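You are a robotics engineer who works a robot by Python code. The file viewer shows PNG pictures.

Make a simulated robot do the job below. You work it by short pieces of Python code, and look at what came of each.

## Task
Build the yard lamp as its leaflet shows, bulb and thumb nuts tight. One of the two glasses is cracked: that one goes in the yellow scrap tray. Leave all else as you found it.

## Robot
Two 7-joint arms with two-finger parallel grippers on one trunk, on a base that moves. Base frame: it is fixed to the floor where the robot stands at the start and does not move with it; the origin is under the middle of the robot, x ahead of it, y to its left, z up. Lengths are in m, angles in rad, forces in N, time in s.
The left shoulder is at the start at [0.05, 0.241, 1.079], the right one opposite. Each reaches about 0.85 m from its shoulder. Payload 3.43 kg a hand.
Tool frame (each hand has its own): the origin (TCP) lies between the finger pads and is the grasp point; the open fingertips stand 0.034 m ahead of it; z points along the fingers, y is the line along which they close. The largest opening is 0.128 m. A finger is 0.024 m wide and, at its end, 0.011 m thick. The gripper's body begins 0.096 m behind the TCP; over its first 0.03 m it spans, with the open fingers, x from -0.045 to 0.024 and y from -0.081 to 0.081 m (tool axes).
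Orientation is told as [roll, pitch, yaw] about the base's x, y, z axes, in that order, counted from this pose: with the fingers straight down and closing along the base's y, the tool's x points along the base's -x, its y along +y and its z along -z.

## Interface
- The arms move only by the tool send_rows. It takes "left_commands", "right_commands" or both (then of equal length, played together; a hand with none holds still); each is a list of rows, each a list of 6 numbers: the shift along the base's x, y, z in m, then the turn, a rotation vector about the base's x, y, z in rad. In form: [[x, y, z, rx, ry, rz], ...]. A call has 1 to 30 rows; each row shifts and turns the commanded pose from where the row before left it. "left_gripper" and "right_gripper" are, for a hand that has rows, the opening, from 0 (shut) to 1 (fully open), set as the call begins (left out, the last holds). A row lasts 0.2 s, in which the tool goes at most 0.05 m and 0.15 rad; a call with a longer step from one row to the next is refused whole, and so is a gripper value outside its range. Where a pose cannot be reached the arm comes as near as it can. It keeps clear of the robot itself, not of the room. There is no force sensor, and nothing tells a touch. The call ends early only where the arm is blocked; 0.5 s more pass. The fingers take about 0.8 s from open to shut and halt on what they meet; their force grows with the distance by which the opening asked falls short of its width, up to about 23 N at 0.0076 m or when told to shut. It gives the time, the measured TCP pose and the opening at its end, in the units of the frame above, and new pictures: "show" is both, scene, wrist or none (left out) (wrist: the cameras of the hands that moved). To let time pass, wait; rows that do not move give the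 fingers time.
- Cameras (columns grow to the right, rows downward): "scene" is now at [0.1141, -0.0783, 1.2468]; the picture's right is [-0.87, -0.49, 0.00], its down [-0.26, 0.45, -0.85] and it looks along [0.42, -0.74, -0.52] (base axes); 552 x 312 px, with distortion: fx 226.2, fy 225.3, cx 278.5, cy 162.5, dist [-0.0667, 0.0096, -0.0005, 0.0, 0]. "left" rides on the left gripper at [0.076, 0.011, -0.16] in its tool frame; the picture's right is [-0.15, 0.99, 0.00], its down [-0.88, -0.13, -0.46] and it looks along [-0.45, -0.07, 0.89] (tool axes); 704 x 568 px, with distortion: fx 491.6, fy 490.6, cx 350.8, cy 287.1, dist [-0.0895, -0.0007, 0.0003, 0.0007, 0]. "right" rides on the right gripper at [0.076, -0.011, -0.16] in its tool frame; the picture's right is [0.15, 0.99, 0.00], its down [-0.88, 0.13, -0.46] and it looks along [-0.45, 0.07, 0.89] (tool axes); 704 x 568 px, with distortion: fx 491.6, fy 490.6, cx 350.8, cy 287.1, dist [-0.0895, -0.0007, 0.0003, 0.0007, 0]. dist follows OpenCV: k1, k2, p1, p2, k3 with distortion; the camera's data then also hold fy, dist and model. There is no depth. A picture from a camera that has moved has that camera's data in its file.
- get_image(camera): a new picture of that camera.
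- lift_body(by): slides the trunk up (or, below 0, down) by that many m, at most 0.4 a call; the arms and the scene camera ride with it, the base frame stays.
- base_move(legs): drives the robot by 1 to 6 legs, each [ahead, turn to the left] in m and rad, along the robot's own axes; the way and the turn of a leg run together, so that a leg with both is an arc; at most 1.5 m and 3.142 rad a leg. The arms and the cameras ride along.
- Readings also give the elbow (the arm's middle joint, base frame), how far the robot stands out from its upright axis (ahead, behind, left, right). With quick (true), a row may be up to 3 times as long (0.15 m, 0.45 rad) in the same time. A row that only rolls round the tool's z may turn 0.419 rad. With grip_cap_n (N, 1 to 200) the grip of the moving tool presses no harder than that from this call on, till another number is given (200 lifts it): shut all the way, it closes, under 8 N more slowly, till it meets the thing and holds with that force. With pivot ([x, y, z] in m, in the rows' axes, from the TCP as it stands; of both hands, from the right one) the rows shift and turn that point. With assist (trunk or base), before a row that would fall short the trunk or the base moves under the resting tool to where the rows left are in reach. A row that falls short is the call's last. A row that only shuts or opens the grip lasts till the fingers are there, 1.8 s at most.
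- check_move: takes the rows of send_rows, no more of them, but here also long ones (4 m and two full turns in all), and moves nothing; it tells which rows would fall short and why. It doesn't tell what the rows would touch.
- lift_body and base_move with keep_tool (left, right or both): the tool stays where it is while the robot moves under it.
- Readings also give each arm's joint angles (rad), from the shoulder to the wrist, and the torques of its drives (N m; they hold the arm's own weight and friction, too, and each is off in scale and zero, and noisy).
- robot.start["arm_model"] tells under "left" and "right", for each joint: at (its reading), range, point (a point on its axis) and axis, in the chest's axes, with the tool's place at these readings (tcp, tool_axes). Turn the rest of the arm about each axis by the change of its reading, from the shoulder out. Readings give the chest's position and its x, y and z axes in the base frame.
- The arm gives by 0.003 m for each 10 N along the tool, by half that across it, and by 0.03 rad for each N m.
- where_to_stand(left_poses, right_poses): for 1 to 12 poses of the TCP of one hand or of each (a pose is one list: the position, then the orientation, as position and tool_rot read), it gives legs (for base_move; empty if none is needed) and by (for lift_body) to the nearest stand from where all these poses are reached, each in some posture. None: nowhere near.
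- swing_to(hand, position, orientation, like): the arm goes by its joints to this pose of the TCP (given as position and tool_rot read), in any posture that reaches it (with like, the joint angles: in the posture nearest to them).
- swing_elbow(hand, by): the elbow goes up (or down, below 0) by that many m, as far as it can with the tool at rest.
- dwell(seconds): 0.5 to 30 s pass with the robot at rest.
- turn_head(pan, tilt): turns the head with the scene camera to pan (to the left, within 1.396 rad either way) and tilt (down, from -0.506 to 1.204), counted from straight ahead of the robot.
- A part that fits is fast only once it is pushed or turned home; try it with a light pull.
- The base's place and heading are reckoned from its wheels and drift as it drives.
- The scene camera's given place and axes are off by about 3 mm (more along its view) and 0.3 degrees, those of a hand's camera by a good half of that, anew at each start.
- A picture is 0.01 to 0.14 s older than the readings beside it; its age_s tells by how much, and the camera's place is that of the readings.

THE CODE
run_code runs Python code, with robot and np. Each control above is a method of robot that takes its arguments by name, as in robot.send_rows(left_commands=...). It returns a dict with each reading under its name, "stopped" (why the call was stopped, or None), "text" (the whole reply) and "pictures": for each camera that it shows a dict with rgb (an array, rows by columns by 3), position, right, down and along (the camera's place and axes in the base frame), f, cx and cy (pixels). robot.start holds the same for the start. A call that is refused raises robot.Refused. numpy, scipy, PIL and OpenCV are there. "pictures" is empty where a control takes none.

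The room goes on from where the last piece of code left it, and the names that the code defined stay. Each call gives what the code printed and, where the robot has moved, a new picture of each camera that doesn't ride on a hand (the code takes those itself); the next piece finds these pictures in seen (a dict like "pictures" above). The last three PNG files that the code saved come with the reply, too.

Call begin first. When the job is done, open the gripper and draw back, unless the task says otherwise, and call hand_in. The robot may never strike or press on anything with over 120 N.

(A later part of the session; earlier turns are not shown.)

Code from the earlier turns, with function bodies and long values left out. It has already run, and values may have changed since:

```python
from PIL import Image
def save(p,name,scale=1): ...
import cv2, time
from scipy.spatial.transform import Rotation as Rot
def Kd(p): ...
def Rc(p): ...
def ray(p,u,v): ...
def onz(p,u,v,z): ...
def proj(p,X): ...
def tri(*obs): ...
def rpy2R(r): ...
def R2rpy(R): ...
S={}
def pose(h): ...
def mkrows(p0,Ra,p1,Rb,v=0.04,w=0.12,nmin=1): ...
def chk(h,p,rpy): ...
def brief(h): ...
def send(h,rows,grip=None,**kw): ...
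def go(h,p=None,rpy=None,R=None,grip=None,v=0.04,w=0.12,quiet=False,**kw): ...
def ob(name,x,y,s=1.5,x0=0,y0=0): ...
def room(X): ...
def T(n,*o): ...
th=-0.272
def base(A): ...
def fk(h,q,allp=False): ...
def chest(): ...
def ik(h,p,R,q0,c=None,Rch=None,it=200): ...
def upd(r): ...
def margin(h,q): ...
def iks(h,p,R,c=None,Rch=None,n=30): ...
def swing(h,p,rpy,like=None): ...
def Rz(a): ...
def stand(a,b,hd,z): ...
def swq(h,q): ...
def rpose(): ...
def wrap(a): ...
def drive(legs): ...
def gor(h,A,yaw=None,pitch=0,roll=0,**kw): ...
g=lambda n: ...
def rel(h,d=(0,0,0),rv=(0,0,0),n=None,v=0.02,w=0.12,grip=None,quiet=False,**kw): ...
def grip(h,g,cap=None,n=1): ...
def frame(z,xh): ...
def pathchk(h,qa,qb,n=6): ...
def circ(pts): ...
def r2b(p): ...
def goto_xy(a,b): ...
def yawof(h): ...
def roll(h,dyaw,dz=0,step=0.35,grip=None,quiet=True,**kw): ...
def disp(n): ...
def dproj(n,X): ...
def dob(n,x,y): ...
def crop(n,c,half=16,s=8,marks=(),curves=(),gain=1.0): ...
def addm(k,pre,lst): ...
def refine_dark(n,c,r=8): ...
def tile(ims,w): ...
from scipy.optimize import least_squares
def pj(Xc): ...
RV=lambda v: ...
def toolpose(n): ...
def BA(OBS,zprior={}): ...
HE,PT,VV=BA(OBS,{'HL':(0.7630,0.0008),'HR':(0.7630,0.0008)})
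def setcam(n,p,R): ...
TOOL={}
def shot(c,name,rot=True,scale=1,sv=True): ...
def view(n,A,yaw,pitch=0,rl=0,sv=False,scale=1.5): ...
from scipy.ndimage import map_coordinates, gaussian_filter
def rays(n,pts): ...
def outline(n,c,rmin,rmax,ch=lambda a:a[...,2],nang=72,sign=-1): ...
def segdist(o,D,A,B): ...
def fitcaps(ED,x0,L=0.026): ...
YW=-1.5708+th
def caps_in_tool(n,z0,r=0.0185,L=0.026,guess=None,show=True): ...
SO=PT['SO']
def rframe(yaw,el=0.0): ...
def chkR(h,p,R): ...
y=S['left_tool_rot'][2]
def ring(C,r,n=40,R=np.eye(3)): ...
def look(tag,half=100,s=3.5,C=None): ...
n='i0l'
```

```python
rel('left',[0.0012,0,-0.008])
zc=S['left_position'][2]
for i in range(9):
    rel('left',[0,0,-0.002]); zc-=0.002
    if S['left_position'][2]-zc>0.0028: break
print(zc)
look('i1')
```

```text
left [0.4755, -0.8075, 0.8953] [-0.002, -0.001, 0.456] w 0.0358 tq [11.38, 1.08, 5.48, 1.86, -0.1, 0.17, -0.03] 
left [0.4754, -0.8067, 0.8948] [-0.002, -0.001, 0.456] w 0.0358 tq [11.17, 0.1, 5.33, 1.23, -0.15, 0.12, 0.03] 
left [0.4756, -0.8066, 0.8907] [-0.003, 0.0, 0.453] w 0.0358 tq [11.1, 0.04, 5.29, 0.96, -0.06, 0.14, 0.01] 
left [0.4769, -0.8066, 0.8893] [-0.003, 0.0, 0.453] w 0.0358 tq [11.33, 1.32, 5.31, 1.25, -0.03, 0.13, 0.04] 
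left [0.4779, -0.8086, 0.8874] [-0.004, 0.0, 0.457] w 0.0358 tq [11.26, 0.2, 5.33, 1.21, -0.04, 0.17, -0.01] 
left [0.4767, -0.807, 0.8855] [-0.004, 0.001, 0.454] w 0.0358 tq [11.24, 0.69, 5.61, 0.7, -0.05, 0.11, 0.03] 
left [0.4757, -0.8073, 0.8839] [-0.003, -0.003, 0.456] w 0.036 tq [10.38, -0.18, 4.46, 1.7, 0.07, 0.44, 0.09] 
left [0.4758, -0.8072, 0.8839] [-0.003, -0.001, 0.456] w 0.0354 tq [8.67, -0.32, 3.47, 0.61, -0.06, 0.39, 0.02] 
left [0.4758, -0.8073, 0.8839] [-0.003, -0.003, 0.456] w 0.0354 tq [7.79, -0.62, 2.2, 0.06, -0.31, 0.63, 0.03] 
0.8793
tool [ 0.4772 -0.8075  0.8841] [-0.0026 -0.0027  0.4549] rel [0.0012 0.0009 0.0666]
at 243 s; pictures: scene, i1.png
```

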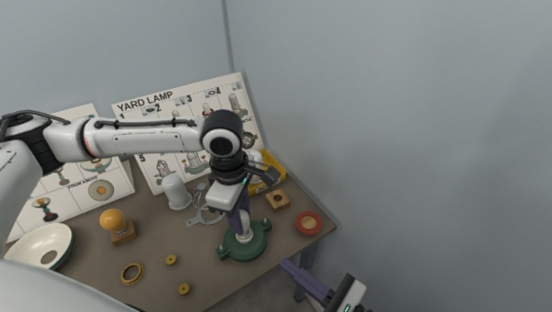

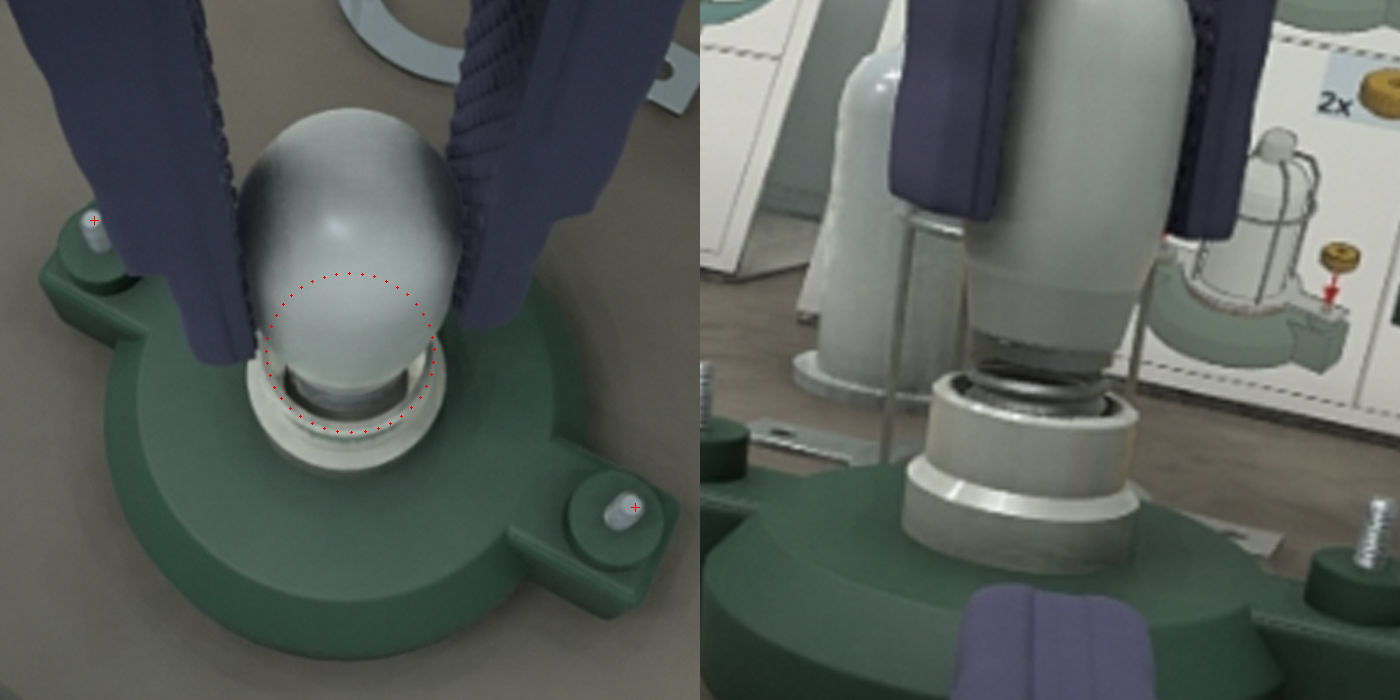

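```python
def rgray(): return cv2.cvtColor(robot.get_image(camera='right')['pictures']['right']['rgb'],cv2.COLOR_RGB2GRAY).astype(np.float32)
def track(g0,g1,c,h=14,sr=14):
    x,y=int(c[0]),int(c[1]); t=g0[y-h:y+h+1,x-h:x+h+1]; w=g1[y-h-sr:y+h+sr+1,x-h-sr:x+h+sr+1]
    m=cv2.matchTemplate(w,t,cv2.TM_CCOEFF_NORMED); j,i=np.unravel_index(m.argmax(),m.shape)
    sub=lambda a,b,c:(a-c)/(2*(a-2*b+c))
    dx=sub(*m[j,i-1:i+2]) if 0<i<2*sr else 0; dy=sub(*m[j-1:j+2,i]) if 0<j<2*sr else 0
    return np.array([i+dx-sr,j+dy-sr]).round(1),round(float(m.max()),2)
G0=rgray()
TR=[(240,195),(445,225),(85,188)]
def status():
    g=rgray(); tr=[track(G0,g,c) for c in TR]
    print('z',S['left_position'],'rot',S['left_tool_rot'],'q7',S['left_joint angles'][6],'w',S['left_width'],'tq',S['left_joint torques'],'| base',[tuple(map(float,t[0])) for t in tr])
    return tr
rel('left',[0,0,0.0012])
for i in range(3):
    roll('left',-0.7,dz=-0.0003,step=0.14); status()
look('i2')
```

```text
left [0.4758, -0.8073, 0.8839] [-0.003, -0.003, 0.456] w 0.0354 tq [9.4, 0.14, 3.04, 1.42, -0.06, 0.46, 0.11] 
z [0.4759, -0.8076, 0.8834] rot [-0.008, 0.0, -0.241] q7 2.096 w 0.0354 tq [9.22, 1.0, 2.41, 0.77, 0.03, -0.01, 0.03] | base [(-0.3, 0.0), (-0.2, -0.0), (-0.4, 0.1)]
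z [0.4775, -0.809, 0.8832] rot [-0.006, -0.005, -0.936] q7 1.405 w 0.0354 tq [8.61, -0.06, 2.65, 1.09, 0.18, -0.2, 0.1] | base [(-0.7, 0.1), (-0.4, 0.1), (-0.7, 0.2)]
z [0.4764, -0.8082, 0.8815] rot [0.001, -0.005, -1.641] q7 0.703 w 0.0354 tq [8.55, 0.19, 2.39, 1.74, 0.19, -0.01, -0.02] | base [(-0.4, 0.0), (-0.3, -0.0), (-0.4, 0.1)]
tool [ 0.4758 -0.8083  0.8821] [ 0.0003 -0.0051 -1.6418] rel [-0.0002  0.0001  0.0646]
at 247 s; pictures: scene, i2.png
```

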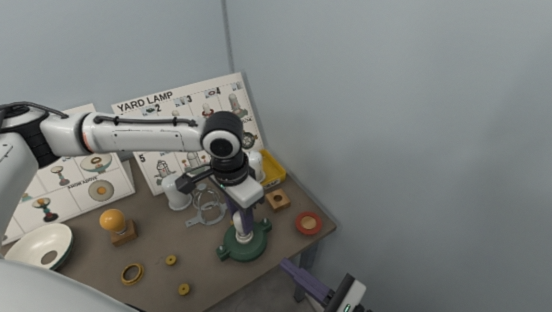

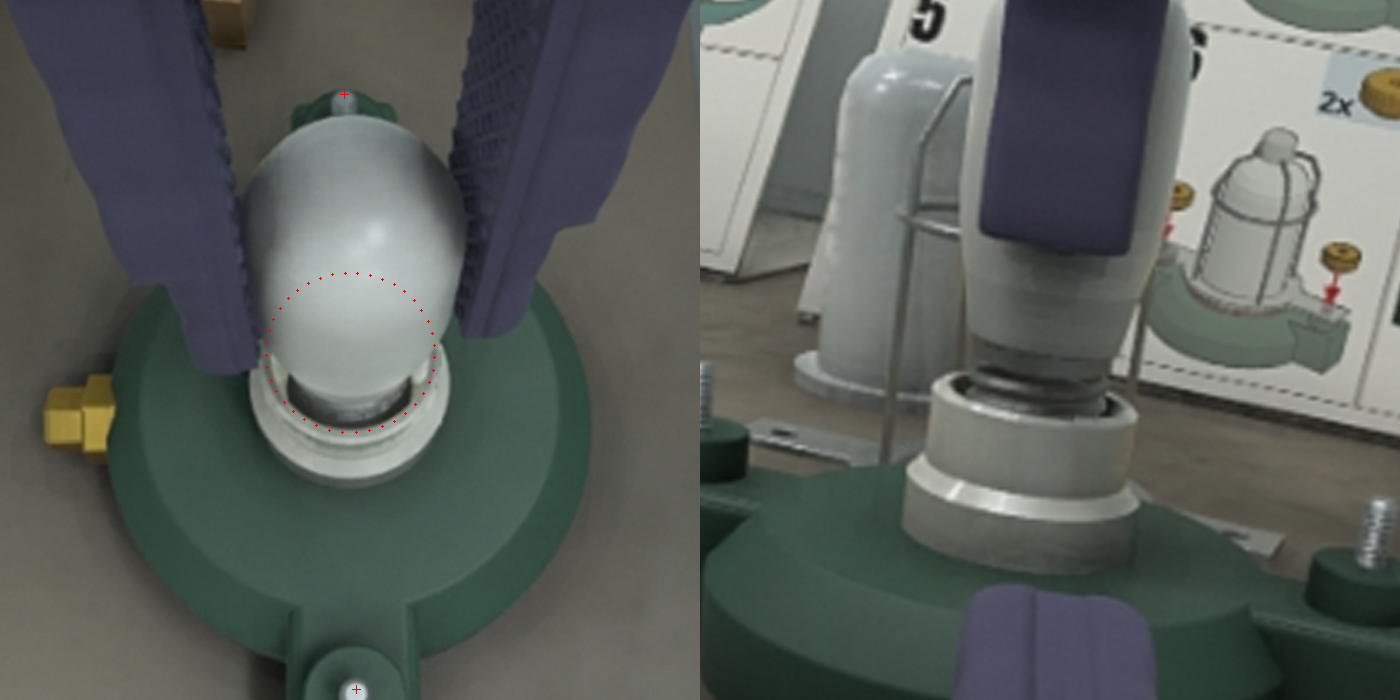

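```python
def screw(step,pitch,qmin=-2.8,tmax=0.25,bmax=2.0,nmax=99):
    for i in range(nmax):
        q7=S['left_joint angles'][6]; d=min(step,q7-qmin)
        if d<0.1: return 'limit'
        roll('left',-d,dz=-pitch*d/6.283,step=0.14); tr=status()
        if abs(S['left_joint torques'][6])>tmax: return 'torque'
        if S['stopped']: return 'stopped'
        if np.median([np.linalg.norm(t[0]) for t in tr])>bmax: return 'base'
print(screw(0.5,0.0036))
look('i3')
```

```text
z [0.4763, -0.8079, 0.8812] rot [-0.002, -0.005, -2.14] q7 0.208 w 0.0352 tq [8.51, 0.84, 2.66, 1.11, -0.2, -0.67, 0.01] | base [(-1.0, 0.3), (-0.7, 0.3), (-0.9, 0.3)]
z [0.4746, -0.809, 0.8821] rot [0.0, -0.006, -2.644] q7 -0.298 w 0.0352 tq [9.49, 0.51, 2.05, 0.7, -0.03, -0.72, 0.04] | base [(-1.1, 0.4), (-0.9, 0.3), (-0.1, 0.6)]
z [0.4746, -0.8089, 0.8818] rot [0.001, 0.001, 3.138] q7 -0.794 w 0.0359 tq [8.52, 0.72, 1.86, 0.94, -0.17, -0.34, 0.04] | base [(-0.4, 0.8), (-0.9, 0.7), (-0.1, 0.7)]
z [0.4749, -0.8086, 0.8807] rot [-0.001, 0.001, 2.637] q7 -1.293 w 0.0359 tq [9.26, 0.75, 3.34, -0.47, -0.28, 0.16, 0.0] | base [(-0.2, 0.9), (-0.6, 0.8), (-0.0, 0.8)]
z [0.4752, -0.8084, 0.8803] rot [-0.005, 0.002, 2.142] q7 -1.789 w 0.0355 tq [9.86, -0.92, 2.67, 0.07, -0.57, 0.44, 0.0] | base [(-0.2, 1.0), (-0.5, 1.0), (-0.0, 0.9)]
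z [0.4767, -0.8089, 0.8799] rot [-0.005, 0.002, 1.643] q7 -2.286 w 0.0355 tq [8.84, -0.77, 2.87, 0.61, 0.09, 0.56, -0.02] | base [(-0.2, 0.7), (-0.6, 0.6), (0.1, 0.6)]
z [0.477, -0.809, 0.8795] rot [-0.002, 0.002, 1.14] q7 -2.786 w 0.0355 tq [8.45, -1.41, 3.11, 0.37, -0.02, 0.44, 0.02] | base [(-0.3, 0.9), (-0.6, 0.8), (-0.2, 0.9)]
limit
tool [ 0.4771 -0.8087  0.8798] [-0.0036  0.0031  1.1388] rel [ 0.0011 -0.0002  0.0623]
at 255 s; pictures: scene, i3.png
```

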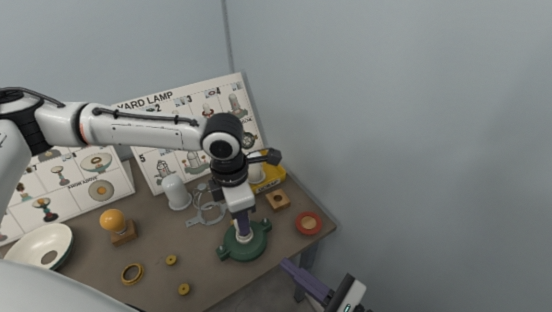

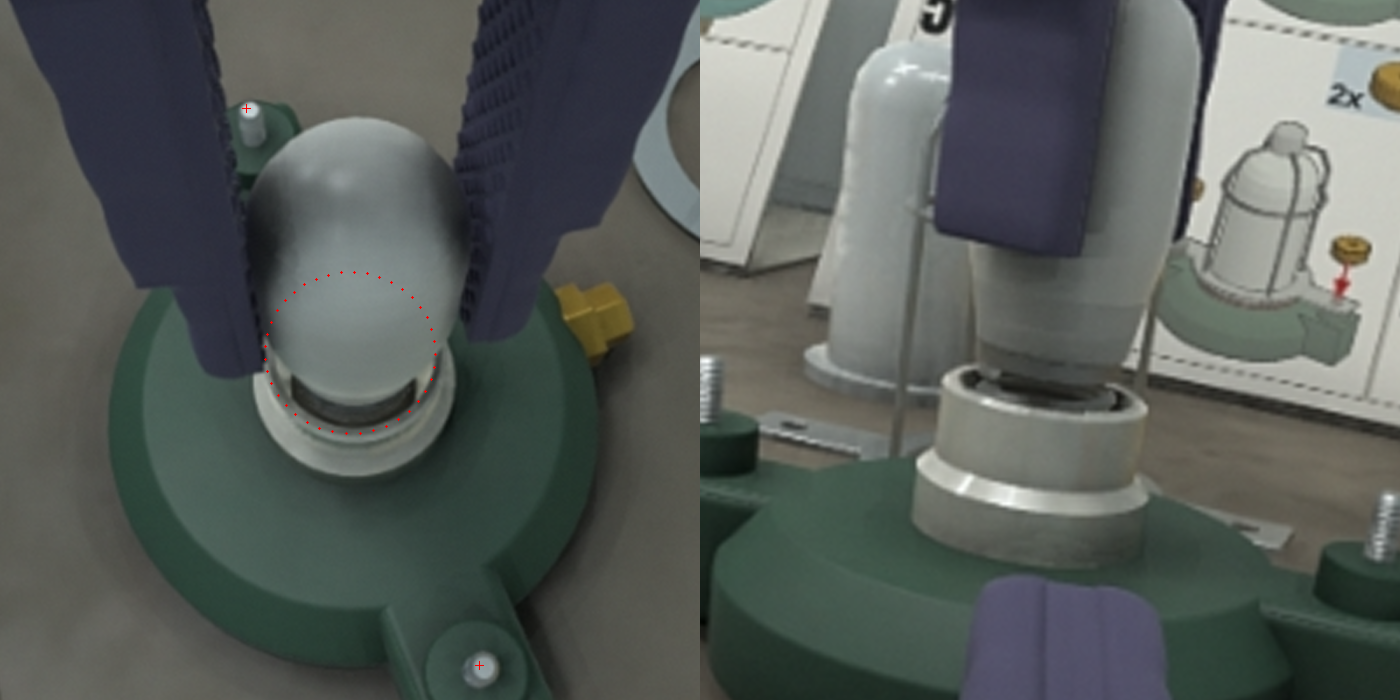

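```python
def regrip(w_open,cap,back=None,up=0.003,target=None,qmax=2.8):
    rel('left',[0,0,up],quiet=True)
    grip('left',w_open/0.128,cap=200,n=3)
    roll('left',(qmax-S['left_joint angles'][6]) if back is None else back)
    upd(robot.dwell(seconds=0.5))
    brief('left')
regrip(0.06,16)
look('i4')
```

```text
left width 0.0604 [0.4769, -0.8083, 0.8796]
left [0.4779, -0.8067, 0.8788] [0.0, -0.001, 0.439] w 0.0604 q [1.316, 0.909, -1.489, 2.054, 1.375, -1.539, 2.773] elb [0.6716, -0.5768, 1.13] stop None t 261.3
tool [ 0.4776 -0.807   0.8789] [ 0.0006 -0.0021  0.4383] rel [0.0016 0.0014 0.0614]
at 261 s; pictures: scene, i4.png
```

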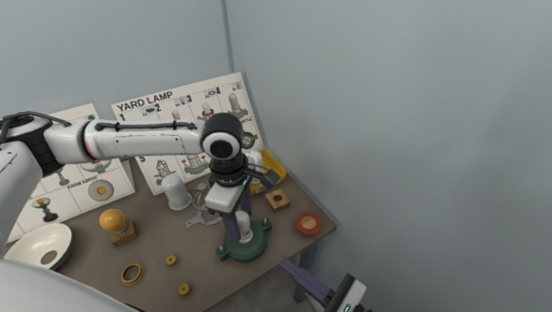

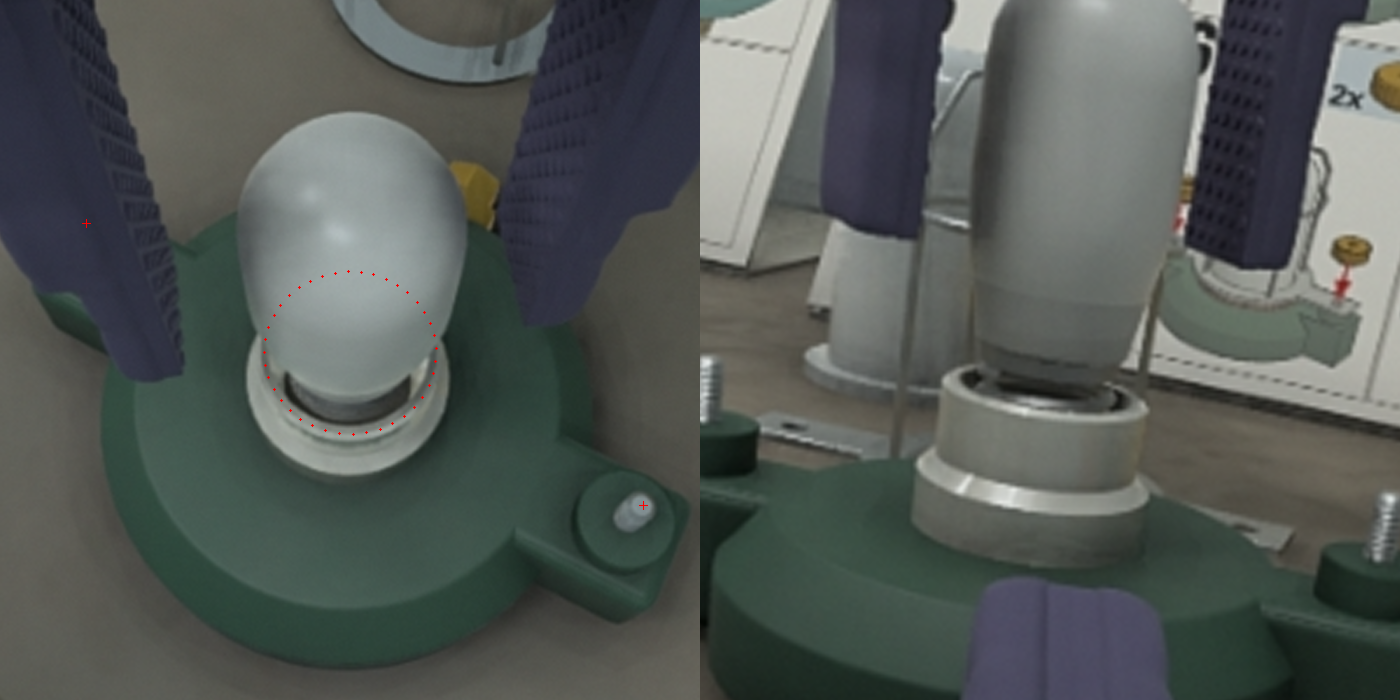

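```python
rel('left',[-0.0013,-0.0012,0])
grip('left',0,cap=16)
G0=rgray()
rel('left',[0,0,-0.002])
print(screw(0.4,0.004,tmax=0.2))
look('i5')
```

```text
left [0.4753, -0.8083, 0.8802] [0.0, -0.001, 0.438] w 0.0604 tq [11.88, 0.16, 5.07, 1.56, -0.05, 0.01, 0.16] 
left width 0.0356 [0.4753, -0.808, 0.8803]
left [0.4753, -0.808, 0.8803] [-0.001, -0.003, 0.438] w 0.0356 tq [9.64, 0.1, 4.16, 0.49, -0.15, 0.19, 0.03] 
z [0.4752, -0.808, 0.88] rot [-0.004, -0.003, 0.041] q7 2.384 w 0.0357 tq [11.25, -0.13, 5.09, 1.33, -0.2, 0.9, 0.0] | base [(0.6, -0.1), (0.5, -0.0), (0.4, -0.2)]
z [0.4753, -0.8079, 0.8797] rot [0.001, -0.002, -0.356] q7 1.988 w 0.0355 tq [11.37, -1.36, 4.66, 0.99, -0.35, 1.13, 0.01] | base [(0.4, 0.2), (0.8, 0.6), (0.4, 0.1)]
z [0.4772, -0.8083, 0.8789] rot [0.0, -0.002, -0.757] q7 1.588 w 0.0357 tq [10.74, -0.33, 4.57, 0.46, -0.19, 0.75, 0.02] | base [(0.2, 0.1), (0.4, 0.3), (0.2, 0.0)]
z [0.4774, -0.8082, 0.8786] rot [0.001, -0.001, -1.156] q7 1.189 w 0.0357 tq [10.57, -0.7, 4.44, 0.95, -0.2, 0.92, 0.01] | base [(0.7, 0.6), (0.4, 0.7), (-0.1, 0.4)]
z [0.4775, -0.8082, 0.8784] rot [0.001, -0.003, -1.555] q7 0.791 w 0.0357 tq [10.36, -0.81, 3.8, 1.45, 0.43, 0.69, 0.01] | base [(0.4, -0.0), (0.4, 0.1), (0.3, -0.1)]
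z [0.4766, -0.8077, 0.8782] rot [-0.001, -0.001, -1.953] q7 0.387 w 0.0357 tq [10.55, -0.83, 4.73, 0.82, -0.08, 0.67, 0.03] | base [(0.1, 0.2), (0.4, 0.4), (0.2, 0.1)]
z [0.4766, -0.8078, 0.8779] rot [-0.001, 0.0, -2.356] q7 -0.01 w 0.0352 tq [10.16, -1.31, 4.5, 1.58, 0.18, 0.85, 0.0] | base [(0.3, -0.0), (0.4, 0.1), (0.3, -0.1)]
z [0.4765, -0.808, 0.8777] rot [-0.003, 0.0, -2.761] q7 -0.412 w 0.0352 tq [10.18, -2.37, 4.01, 1.41, 0.24, 0.84, 0.0] | base [(0.1, 0.1), (0.4, 0.3), (0.2, 0.1)]
z [0.4759, -0.8095, 0.8764] rot [-0.004, 0.007, 3.125] q7 -0.805 w 0.0352 tq [10.44, -1.42, 3.94, 1.5, 0.2, 0.68, 0.01] | base [(-0.1, 0.3), (0.3, 0.6), (-0.0, 0.2)]
z [0.4759, -0.8096, 0.876] rot [-0.008, 0.002, 2.728] q7 -1.203 w 0.0355 tq [10.71, -0.76, 4.88, 0.86, -0.13, 1.01, 0.02] | base [(0.3, 0.1), (0.4, 0.2), (0.2, 0.0)]
z [0.4764, -0.8074, 0.876] rot [-0.006, 0.002, 2.322] q7 -1.602 w 0.0355 tq [9.57, -0.54, 4.46, 0.6, -0.16, 0.16, 0.06] | base [(-0.0, 0.2), (0.2, 0.2), (0.0, 0.2)]
z [0.4762, -0.8074, 0.8757] rot [-0.009, 0.0, 1.926] q7 -1.997 w 0.0355 tq [10.39, -0.3, 3.88, 0.89, -0.06, 0.39, 0.0] | base [(0.1, 0.1), (0.3, 0.2), (0.2, 0.1)]
z [0.4761, -0.8074, 0.8755] rot [-0.01, 0.001, 1.529] q7 -2.391 w 0.0352 tq [9.85, -0.76, 3.27, 0.77, -0.07, 0.96, -0.06] | base [(0.3, 0.2), (0.5, 0.4), (0.3, 0.0)]
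z [0.4753, -0.8086, 0.8765] rot [-0.01, -0.006, 1.128] q7 -2.794 w 0.0352 tq [10.7, -1.31, 4.02, 0.18, -0.07, 0.76, 0.03] | base [(0.1, 0.4), (0.5, 0.6), (0.1, 0.2)]
limit
tool [ 0.4762 -0.8085  0.8757] [-0.0096 -0.006   1.1265] rel [ 0.0001 -0.0001  0.0583]
at 278 s; pictures: scene, i5.png
```

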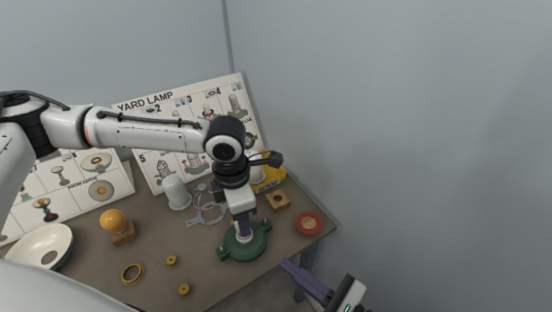

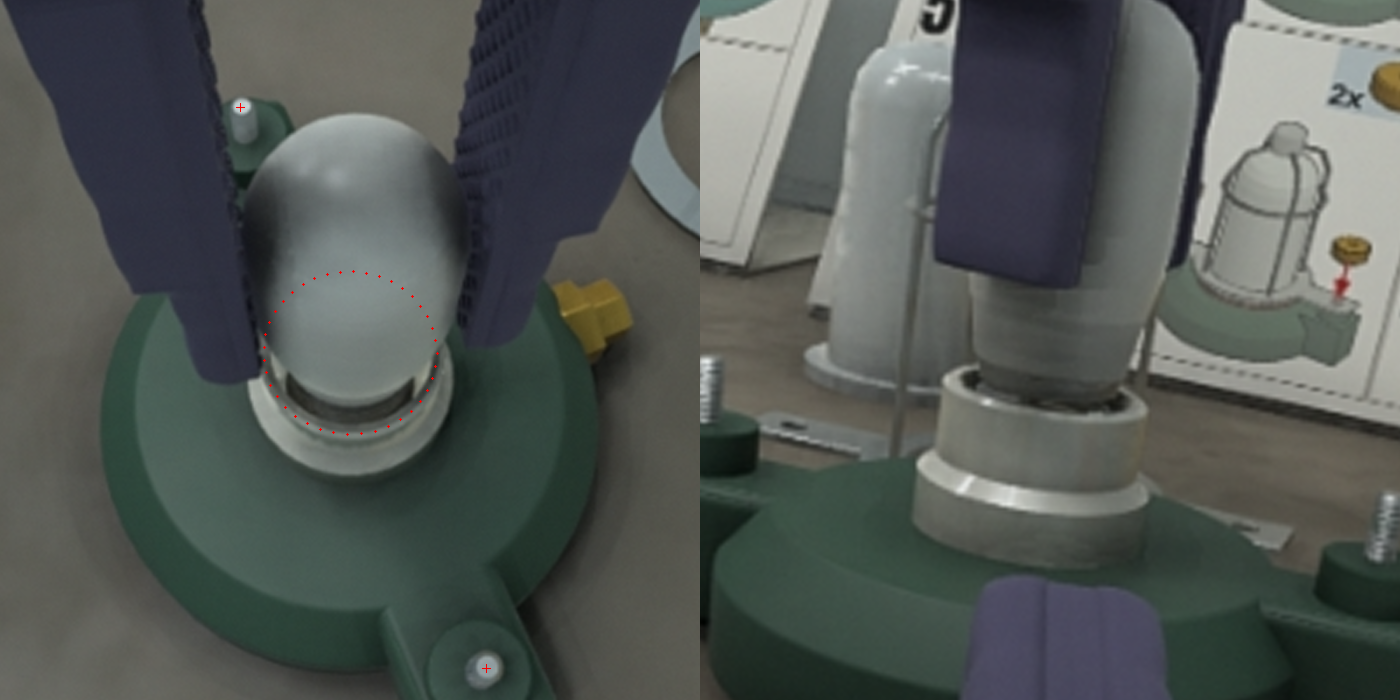

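```python
regrip(0.06,16,up=0.002)
def mpose(h='left'):
    shot(h,'tmp',sv=False); return TOOL['tmp']
def center(C,z=None,yaw=None,gain=0.9):
    p,R=mpose(); d=np.array(C)-p
    d[2]=0 if z is None else z-p[2]
    y=R2rpy(R)[2] if yaw is None else yaw
    rv=Rot.from_matrix(rpy2R([0,0,y])@R.T).as_rotvec()
    print('corr',d,rv); rel('left',d*gain,rv*gain,quiet=True); upd(robot.dwell(seconds=0.5))
    p,R=mpose(); print('now',p-C,R2rpy(R))
center(SO)
grip('left',0,cap=16)
G0=rgray()
rel('left',[0,0,-0.002])
print(screw(0.3,0.004,tmax=0.15))
look('i6')
```

```text
left width 0.0594 [0.4761, -0.8097, 0.8747]
left [0.4749, -0.8082, 0.8753] [0.001, 0.003, 0.439] w 0.0594 q [1.319, 0.902, -1.51, 2.047, 1.372, -1.52, 2.775] elb [0.6714, -0.5804, 1.1286] stop None t 283.9
corr [0.0007 0.0003 0.    ] [ 0.    -0.002  0.   ]
now [ 0.0011 -0.0006  0.0572] [0.0007 0.0016 0.4369]
left width 0.035 [0.4765, -0.8089, 0.8753]
left [0.4765, -0.8088, 0.8752] [-0.003, 0.0, 0.438] w 0.035 tq [9.9, -0.66, 4.19, 0.96, -0.29, 0.21, 0.01] 
z [0.4765, -0.8089, 0.8751] rot [-0.004, 0.001, 0.145] q7 2.48 w 0.035 tq [10.53, 0.7, 4.19, 0.73, -0.05, 0.24, -0.04] | base [(0.0, 0.1), (0.1, 0.1), (0.1, 0.0)]
z [0.4765, -0.809, 0.8749] rot [-0.003, 0.0, -0.157] q7 2.182 w 0.035 tq [10.46, -0.47, 4.34, 0.68, -0.3, 0.25, -0.03] | base [(-0.1, 0.2), (0.0, 0.3), (-0.0, 0.1)]
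z [0.4765, -0.8092, 0.8747] rot [-0.001, -0.001, -0.458] q7 1.88 w 0.035 tq [10.75, 0.69, 4.13, 1.18, -0.11, 0.29, 0.03] | base [(0.2, 0.0), (0.2, 0.1), (0.3, 0.0)]
z [0.4758, -0.8092, 0.8736] rot [-0.002, 0.0, -0.759] q7 1.578 w 0.035 tq [10.18, -0.28, 3.99, 0.7, -0.32, 0.23, 0.0] | base [(0.0, 0.2), (0.2, 0.3), (0.1, 0.1)]
z [0.4758, -0.8092, 0.8734] rot [-0.004, 0.0, -1.06] q7 1.278 w 0.035 tq [10.63, -0.14, 3.89, 0.81, -0.28, 0.18, -0.04] | base [(0.3, 0.6), (0.0, 0.5), (0.4, 0.5)]
z [0.4756, -0.8093, 0.8732] rot [0.0, 0.001, -1.363] q7 0.983 w 0.035 tq [10.41, -0.53, 3.91, 0.6, -0.17, 0.15, 0.0] | base [(0.1, 0.1), (0.1, 0.2), (0.3, -0.0)]
z [0.4761, -0.8084, 0.8738] rot [0.0, 0.001, -1.66] q7 0.682 w 0.035 tq [9.86, -1.08, 3.45, 1.2, -0.17, 0.43, -0.06] | base [(0.1, 0.2), (0.2, 0.2), (0.2, 0.1)]
z [0.476, -0.8084, 0.8737] rot [0.0, 0.0, -1.956] q7 0.389 w 0.035 tq [10.08, -0.13, 3.59, 1.36, 0.0, 0.36, -0.03] | base [(0.4, -0.1), (0.3, 0.0), (0.4, -0.2)]
z [0.4759, -0.8083, 0.8735] rot [0.0, 0.0, -2.262] q7 0.086 w 0.035 tq [10.36, 0.24, 3.7, 1.4, -0.18, 0.32, 0.01] | base [(0.0, 0.1), (0.1, 0.2), (0.1, 0.0)]
z [0.4759, -0.8083, 0.8733] rot [-0.001, 0.001, -2.557] q7 -0.211 w 0.035 tq [10.21, -0.52, 3.86, 0.81, -0.15, 0.36, 0.01] | base [(0.2, 0.0), (0.2, 0.1), (0.3, -0.0)]
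z [0.4754, -0.8084, 0.8728] rot [0.0, -0.003, -2.857] q7 -0.508 w 0.035 tq [9.91, 0.21, 3.56, 0.47, -0.34, 0.05, 0.03] | base [(0.0, 0.2), (0.1, 0.3), (0.1, 0.2)]
z [0.4754, -0.8084, 0.8726] rot [-0.001, -0.002, 3.126] q7 -0.81 w 0.035 tq [9.39, -0.55, 3.46, 0.63, -0.56, 0.66, 0.03] | base [(0.2, 0.2), (0.3, 0.3), (0.3, 0.1)]
z [0.4754, -0.8083, 0.8724] rot [0.001, 0.0, 2.827] q7 -1.108 w 0.0348 tq [9.49, -0.28, 3.0, 0.53, -0.33, 0.67, 0.04] | base [(0.0, 0.4), (0.4, 0.6), (0.0, 0.2)]
z [0.4758, -0.8076, 0.8728] rot [-0.001, -0.002, 2.526] q7 -1.407 w 0.0348 tq [9.33, -0.72, 3.4, -0.14, -0.54, 0.52, -0.05] | base [(0.1, 0.3), (0.4, 0.5), (0.3, 0.2)]
z [0.4758, -0.8076, 0.8726] rot [-0.005, -0.002, 2.225] q7 -1.707 w 0.0349 tq [9.31, -0.08, 3.89, 0.08, -0.65, 0.63, 0.02] | base [(0.9, 0.6), (0.5, 0.7), (0.1, 0.3)]
z [0.4758, -0.8083, 0.8709] rot [-0.002, 0.006, 1.934] q7 -1.99 w 0.0357 tq [9.53, -0.13, 3.69, 1.18, 0.14, 0.22, -0.19] | base [(-0.2, 0.2), (-0.0, 0.3), (-0.1, 0.2)]
torque
tool [ 0.4758 -0.8081  0.8707] [-0.0019  0.0053  1.9345] rel [-0.0003  0.0003  0.0532]
at 301 s; pictures: scene, i6.png
```

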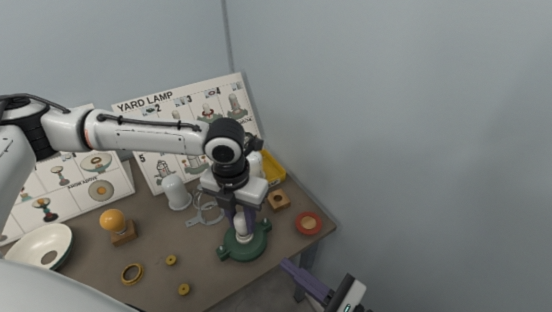

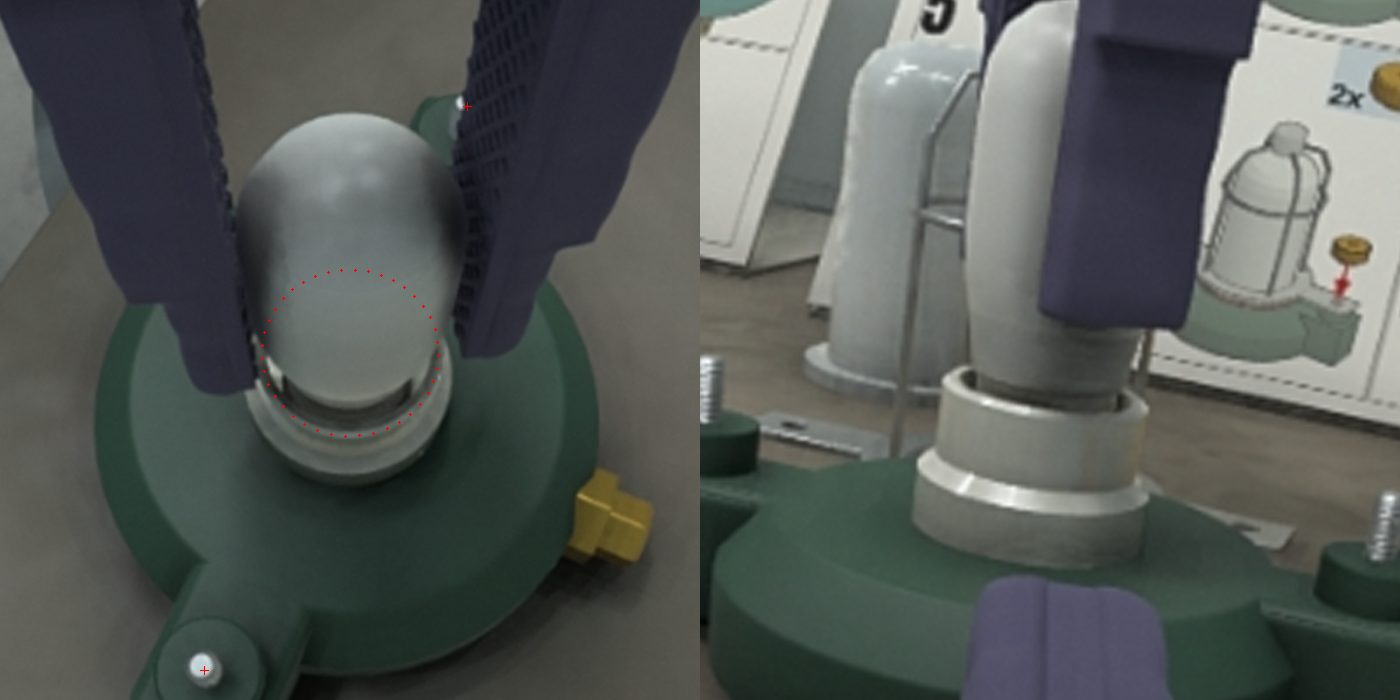

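```python
for i in range(5):
    roll('left',-0.06); tr=status()
    if np.median([np.linalg.norm(t[0]) for t in tr])>1.5 or abs(S['left_joint torques'][6])>0.7: break
look('i7')
```

```text
z [0.4755, -0.8079, 0.8706] rot [-0.003, -0.001, 1.87] q7 -2.056 w 0.0356 tq [10.26, -0.84, 3.46, 1.41, 0.04, 0.17, -0.11] | base [(-0.2, 0.0), (-0.2, -0.0), (-0.3, 0.1)]
z [0.4747, -0.809, 0.869] rot [-0.003, 0.002, 1.813] q7 -2.112 w 0.0354 tq [10.12, 0.47, 4.25, 1.07, -0.19, 0.19, -0.06] | base [(0.1, 0.1), (0.2, 0.3), (0.1, 0.1)]
z [0.4747, -0.8088, 0.8687] rot [-0.003, -0.001, 1.747] q7 -2.176 w 0.0355 tq [9.67, -0.83, 4.01, 0.47, 0.25, 0.25, -0.11] | base [(0.1, -0.0), (0.2, 0.1), (0.2, 0.0)]
z [0.4769, -0.8072, 0.869] rot [-0.004, 0.002, 1.688] q7 -2.236 w 0.0349 tq [10.95, 0.55, 4.37, 1.13, -0.03, -0.27, -0.16] | base [(-0.1, 0.0), (-0.1, -0.1), (-0.2, 0.1)]
z [0.4769, -0.8069, 0.8688] rot [-0.005, 0.002, 1.638] q7 -2.286 w 0.0348 tq [11.33, -0.42, 3.62, 0.4, -0.27, -0.6, -0.24] | base [(-0.3, 0.3), (-0.3, 0.2), (-0.3, 0.3)]
tool [ 0.4761 -0.807   0.8688] [-0.005   0.0011  1.6379] rel [0.0001 0.0014 0.0513]
at 304 s; pictures: scene, i7.png
```

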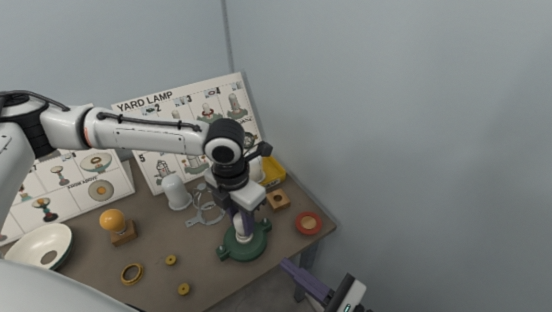

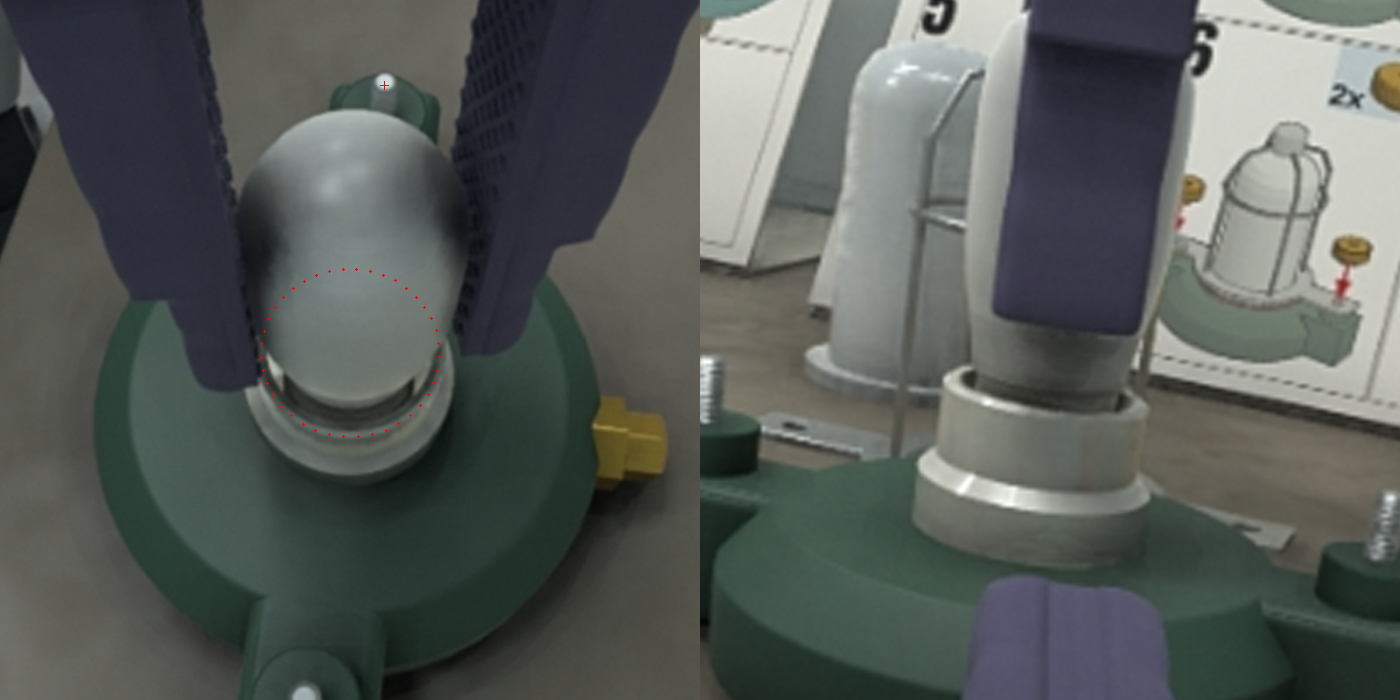

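```python
grip('left',0.06/0.128,cap=200,n=3)
rel('left',[0,0,0.004],quiet=True)
roll('left',2.0-S['left_joint angles'][6]+0.35)
upd(robot.dwell(seconds=0.5))
center(SO,z=0.873)
shot('right','ba',sv=False)
grip('left',0,cap=200)
G0=rgray()
for i in range(8):
    roll('left',-0.12); tr=status()
    if np.median([np.linalg.norm(t[0]) for t in tr])>1.5 or abs(S['left_joint torques'][6])>0.8: break
grip('left',0.06/0.128,cap=200,n=3)
roll('left',0.12*(i+1))
upd(robot.dwell(seconds=0.5))
shot('right','bb',sv=False)
c=dproj('ba',SO+[0,0,0.02])[0]
Image.fromarray(np.hstack([crop(n,c,80,4.4) for n in('ba','bb')])).save('z.png')
print(c)
```

```text
left width 0.0602 [0.4775, -0.8079, 0.8691]
corr [ 0.0009 -0.0002  0.0016] [0.0059 0.0051 0.    ]
now [ 0.001  -0.0014  0.0563] [ 0.0006 -0.     -0.014 ]
left width 0.0347 [0.4772, -0.8097, 0.8735]
z [0.4754, -0.8092, 0.873] rot [0.007, 0.006, -0.114] q7 2.215 w 0.0357 tq [11.64, -0.44, 4.7, 1.92, -0.11, 0.06, -0.49] | base [(-0.0, -0.0), (0.0, -0.0), (0.1, -0.0)]
z [0.4753, -0.8094, 0.873] rot [0.01, 0.006, -0.241] q7 2.091 w 0.0353 tq [11.92, 0.54, 5.04, 2.08, 0.07, 0.23, -0.34] | base [(-0.1, -0.0), (-0.0, -0.0), (0.0, -0.0)]
z [0.4752, -0.8092, 0.873] rot [0.003, -0.002, -0.361] q7 1.976 w 0.035 tq [11.98, -0.24, 4.7, 2.4, -0.04, -0.01, -0.27] | base [(-0.0, 0.0), (0.1, 0.0), (0.0, 0.0)]
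z [0.4753, -0.8092, 0.873] rot [0.0, -0.005, -0.472] q7 1.869 w 0.0348 tq [11.23, 0.22, 4.9, 1.99, -0.09, 0.11, -0.59] | base [(0.1, 0.0), (0.1, 0.1), (0.2, 0.0)]
z [0.4759, -0.8092, 0.8729] rot [-0.003, -0.004, -0.595] q7 1.745 w 0.0352 tq [11.8, -0.12, 4.99, 1.98, -0.08, 0.06, -0.5] | base [(1.1, -1.7), (-0.4, 1.3), (0.1, 0.1)]
z [0.4764, -0.8095, 0.8723] rot [-0.003, -0.003, -0.717] q7 1.62 w 0.0355 tq [12.03, -0.07, 6.07, 2.91, 0.52, -0.08, -0.48] | base [(1.0, -1.8), (-0.6, 1.2), (-0.0, -0.0)]
z [0.4765, -0.8095, 0.8738] rot [-0.004, 0.001, -0.839] q7 1.499 w 0.0353 tq [12.33, -0.4, 5.85, 0.92, -0.24, 0.07, -0.43] | base [(1.1, -1.7), (-0.4, 1.3), (0.2, 0.1)]
z [0.4767, -0.81, 0.8738] rot [-0.005, -0.002, -0.959] q7 1.382 w 0.035 tq [11.38, -0.26, 5.03, 1.72, -0.04, -0.12, -0.33] | base [(1.0, -1.8), (-0.6, 1.2), (0.1, 0.0)]
left width 0.0598 [0.4779, -0.8094, 0.8736]
[350.1397 127.17  ]
at 318 s; pictures: scene, z.png
```

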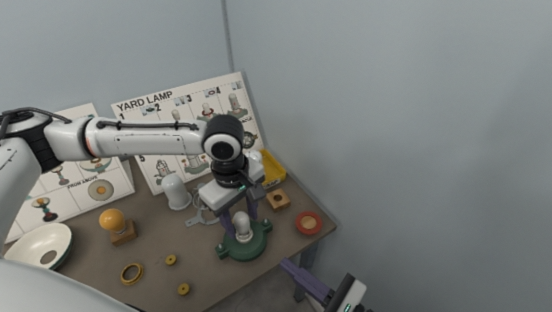

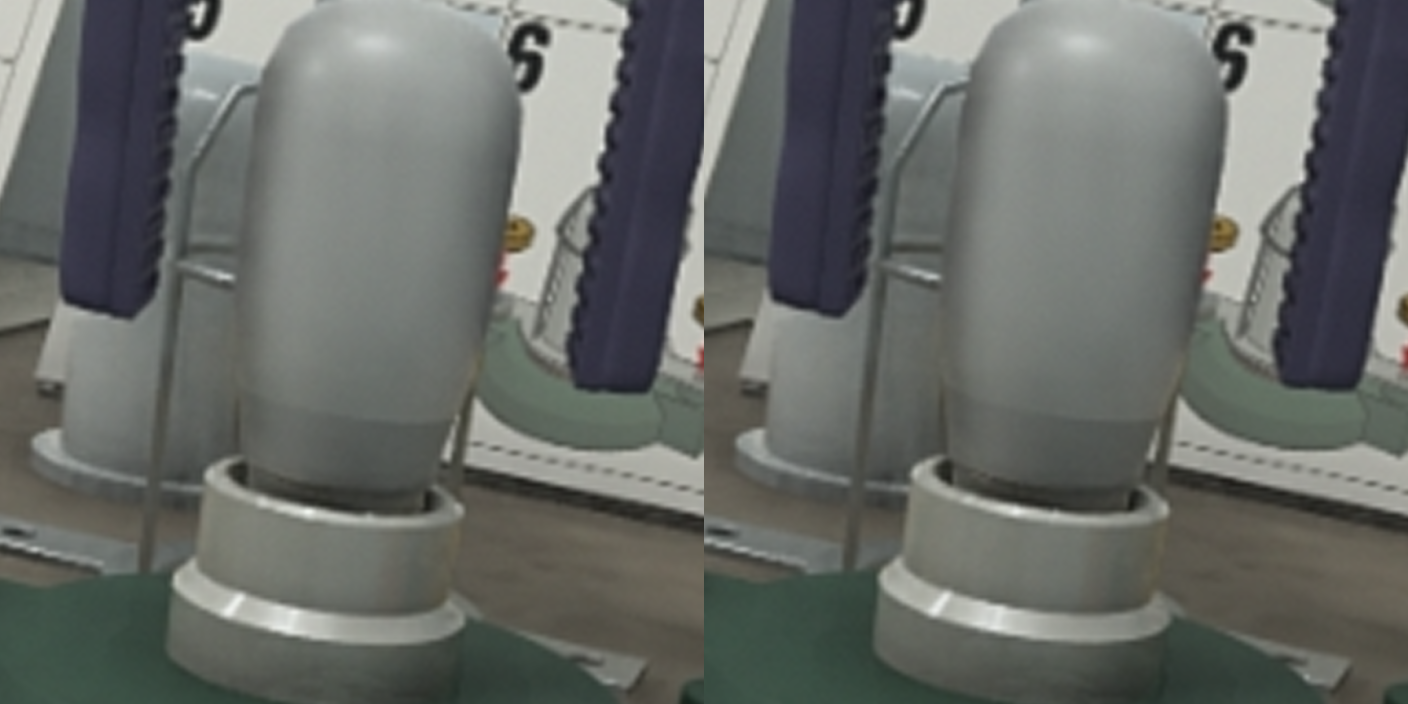

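```python
rel('left',[0,0,0.075],v=0.025)
roll('left',wrap(YW-S['left_tool_rot'][2]),grip=1)
view('f0',[0.64,-0.78,0.92],-1.57,sv=True)
view('f1',[0.615,-0.815,0.87],-1.57,sv=True)
```

```text
left [0.4764, -0.8099, 0.95] [-0.001, -0.001, -0.013] w 0.0598 tq [11.3, -0.59, 5.14, 0.19, 0.02, -0.05, 0.09] 
left [0.4065, -0.924, 0.9189] [-0.002, 0.001, -1.837] w 0.1282 q [1.454, 0.478, -1.504, 1.625, 1.47, -1.588, 0.499] elb [0.6022, -0.6937, 1.1522] stop None t 322.8
left [0.3739, -0.9505, 0.8688] [0.005, 0.0, -1.846] w 0.1282 q [1.375, 0.333, -1.548, 1.47, 1.388, -1.513, 0.487] elb [0.5662, -0.72, 1.1258] stop None t 324.2
at 324 s; pictures: scene, f0.png, f1.png
```

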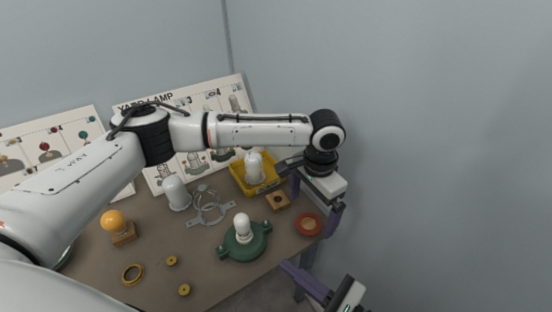

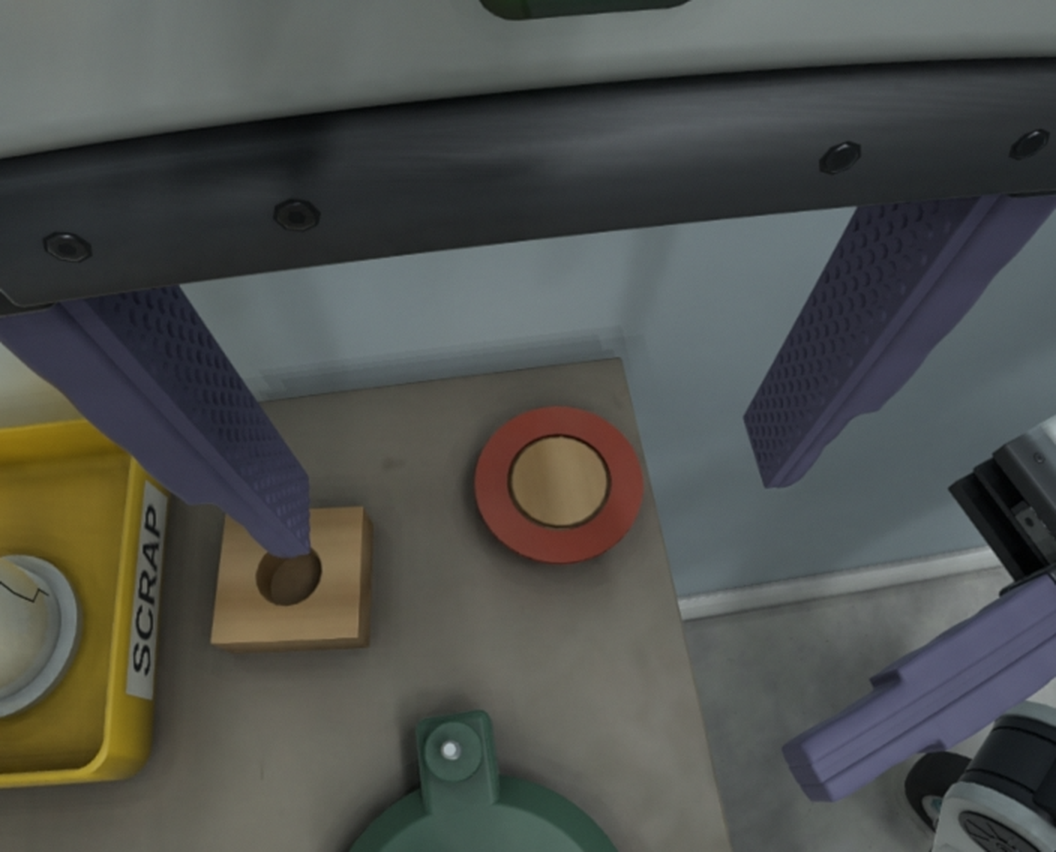

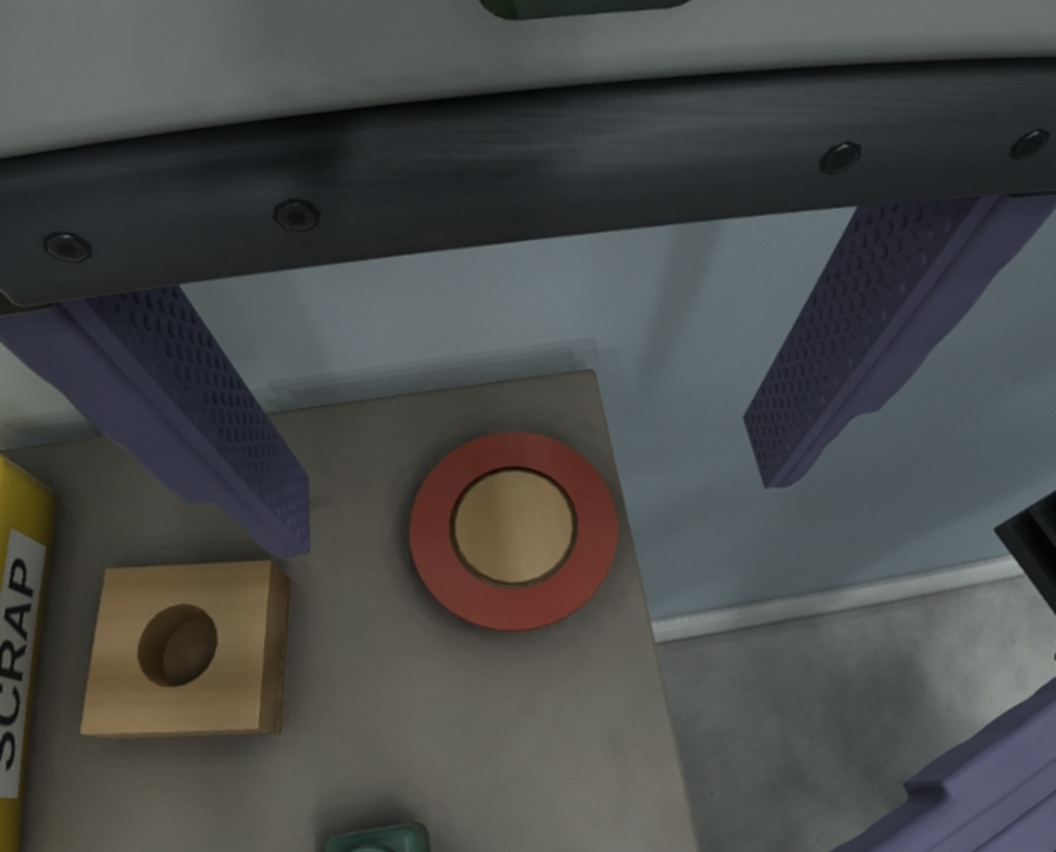

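```python
go('right',base([0.49,-0.68,0.81]),R=rframe(0.15))
red=lambda a:(a[...,0]-a[...,1])/(a[...,0]+a[...,1]+1)*100
GK0=base([0.622,-0.823,0.783])
def ring_edges(n,C,r,ch,sign,w=0.004,nang=60,R=np.eye(3)):
    g=gaussian_filter(ch(disp(n).astype(float)),0.7); out=[]; st=[]
    ds=np.linspace(-w,w,61)
    A=np.array([dproj(n,ring(C,r+d,nang,R)) for d in ds])
    for j in range(nang):
        v=map_coordinates(g,[A[:,j,1],A[:,j,0]],order=3,prefilter=False,mode='nearest'); gr=sign*np.gradient(v) if sign else np.abs(np.gradient(v)); i=np.argmax(gr); out.append(A[i,j]); st.append(gr[i])
    return np.array(out),np.array(st)
def fit_rings(E,x0,fixz=None):
    # E: list of (view, pts, radius index)
    RY=[(rays(n,e),k) for n,e,k in E]
    def f(x):
        res=[]
        z=x[2] if fixz is None else fixz
        for (o,D),k in RY:
            X=o+D*((z-o[2])/D[:,2])[:,None]; res.append(np.linalg.norm(X[:,:2]-x[:2],axis=1)-x[3+k])
        return np.concatenate(res)/0.0003
    s=least_squares(f,x0,loss='cauchy',x_scale=1e-3); print(s.x,'med mm',np.median(abs(s.fun))*0.3,'room',room(s.x[:3])); return s.x
gn=['f0','f1','e1','e2','e6','d7','d2','c4']
x=np.r_[GK0,0.036,0.0215]
for it in range(2):
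    E=[]
    for n in gn:
        e,s_=ring_edges(n,x[:3],x[3],red,-1,0.005 if it==0 else 0.002); E.append((n,e[s_>0.3*np.median(s_)],0))
    x=fit_rings(E,x)
GK=x.copy()
Image.fromarray(tile([crop(n,dproj(n,GK[:3])[0],80,2.2,curves=[dproj(n,ring(GK[:3],GK[3])),dproj(n,ring(GK[:3],0.0215))]) for n in gn],4)).save('z.png')
```

```text
right [0.2886, -0.7862, 0.8105] [-0.552, 1.569, 2.471] w 0.0 q [-0.419, 0.264, -0.485, 1.841, -1.199, 0.569, -1.981] elb [-0.1736, -0.5815, 0.8949] stop None t 326.1
[ 0.3787 -0.9592  0.7785  0.0377  0.0215] med mm 0.40009804276934513 room [ 0.6225 -0.8222  0.7785]
[ 0.3784 -0.9595  0.7773  0.038   0.0215] med mm 0.351553697545276 room [ 0.6223 -0.8226  0.7773]
at 326 s; pictures: scene, z.png
```

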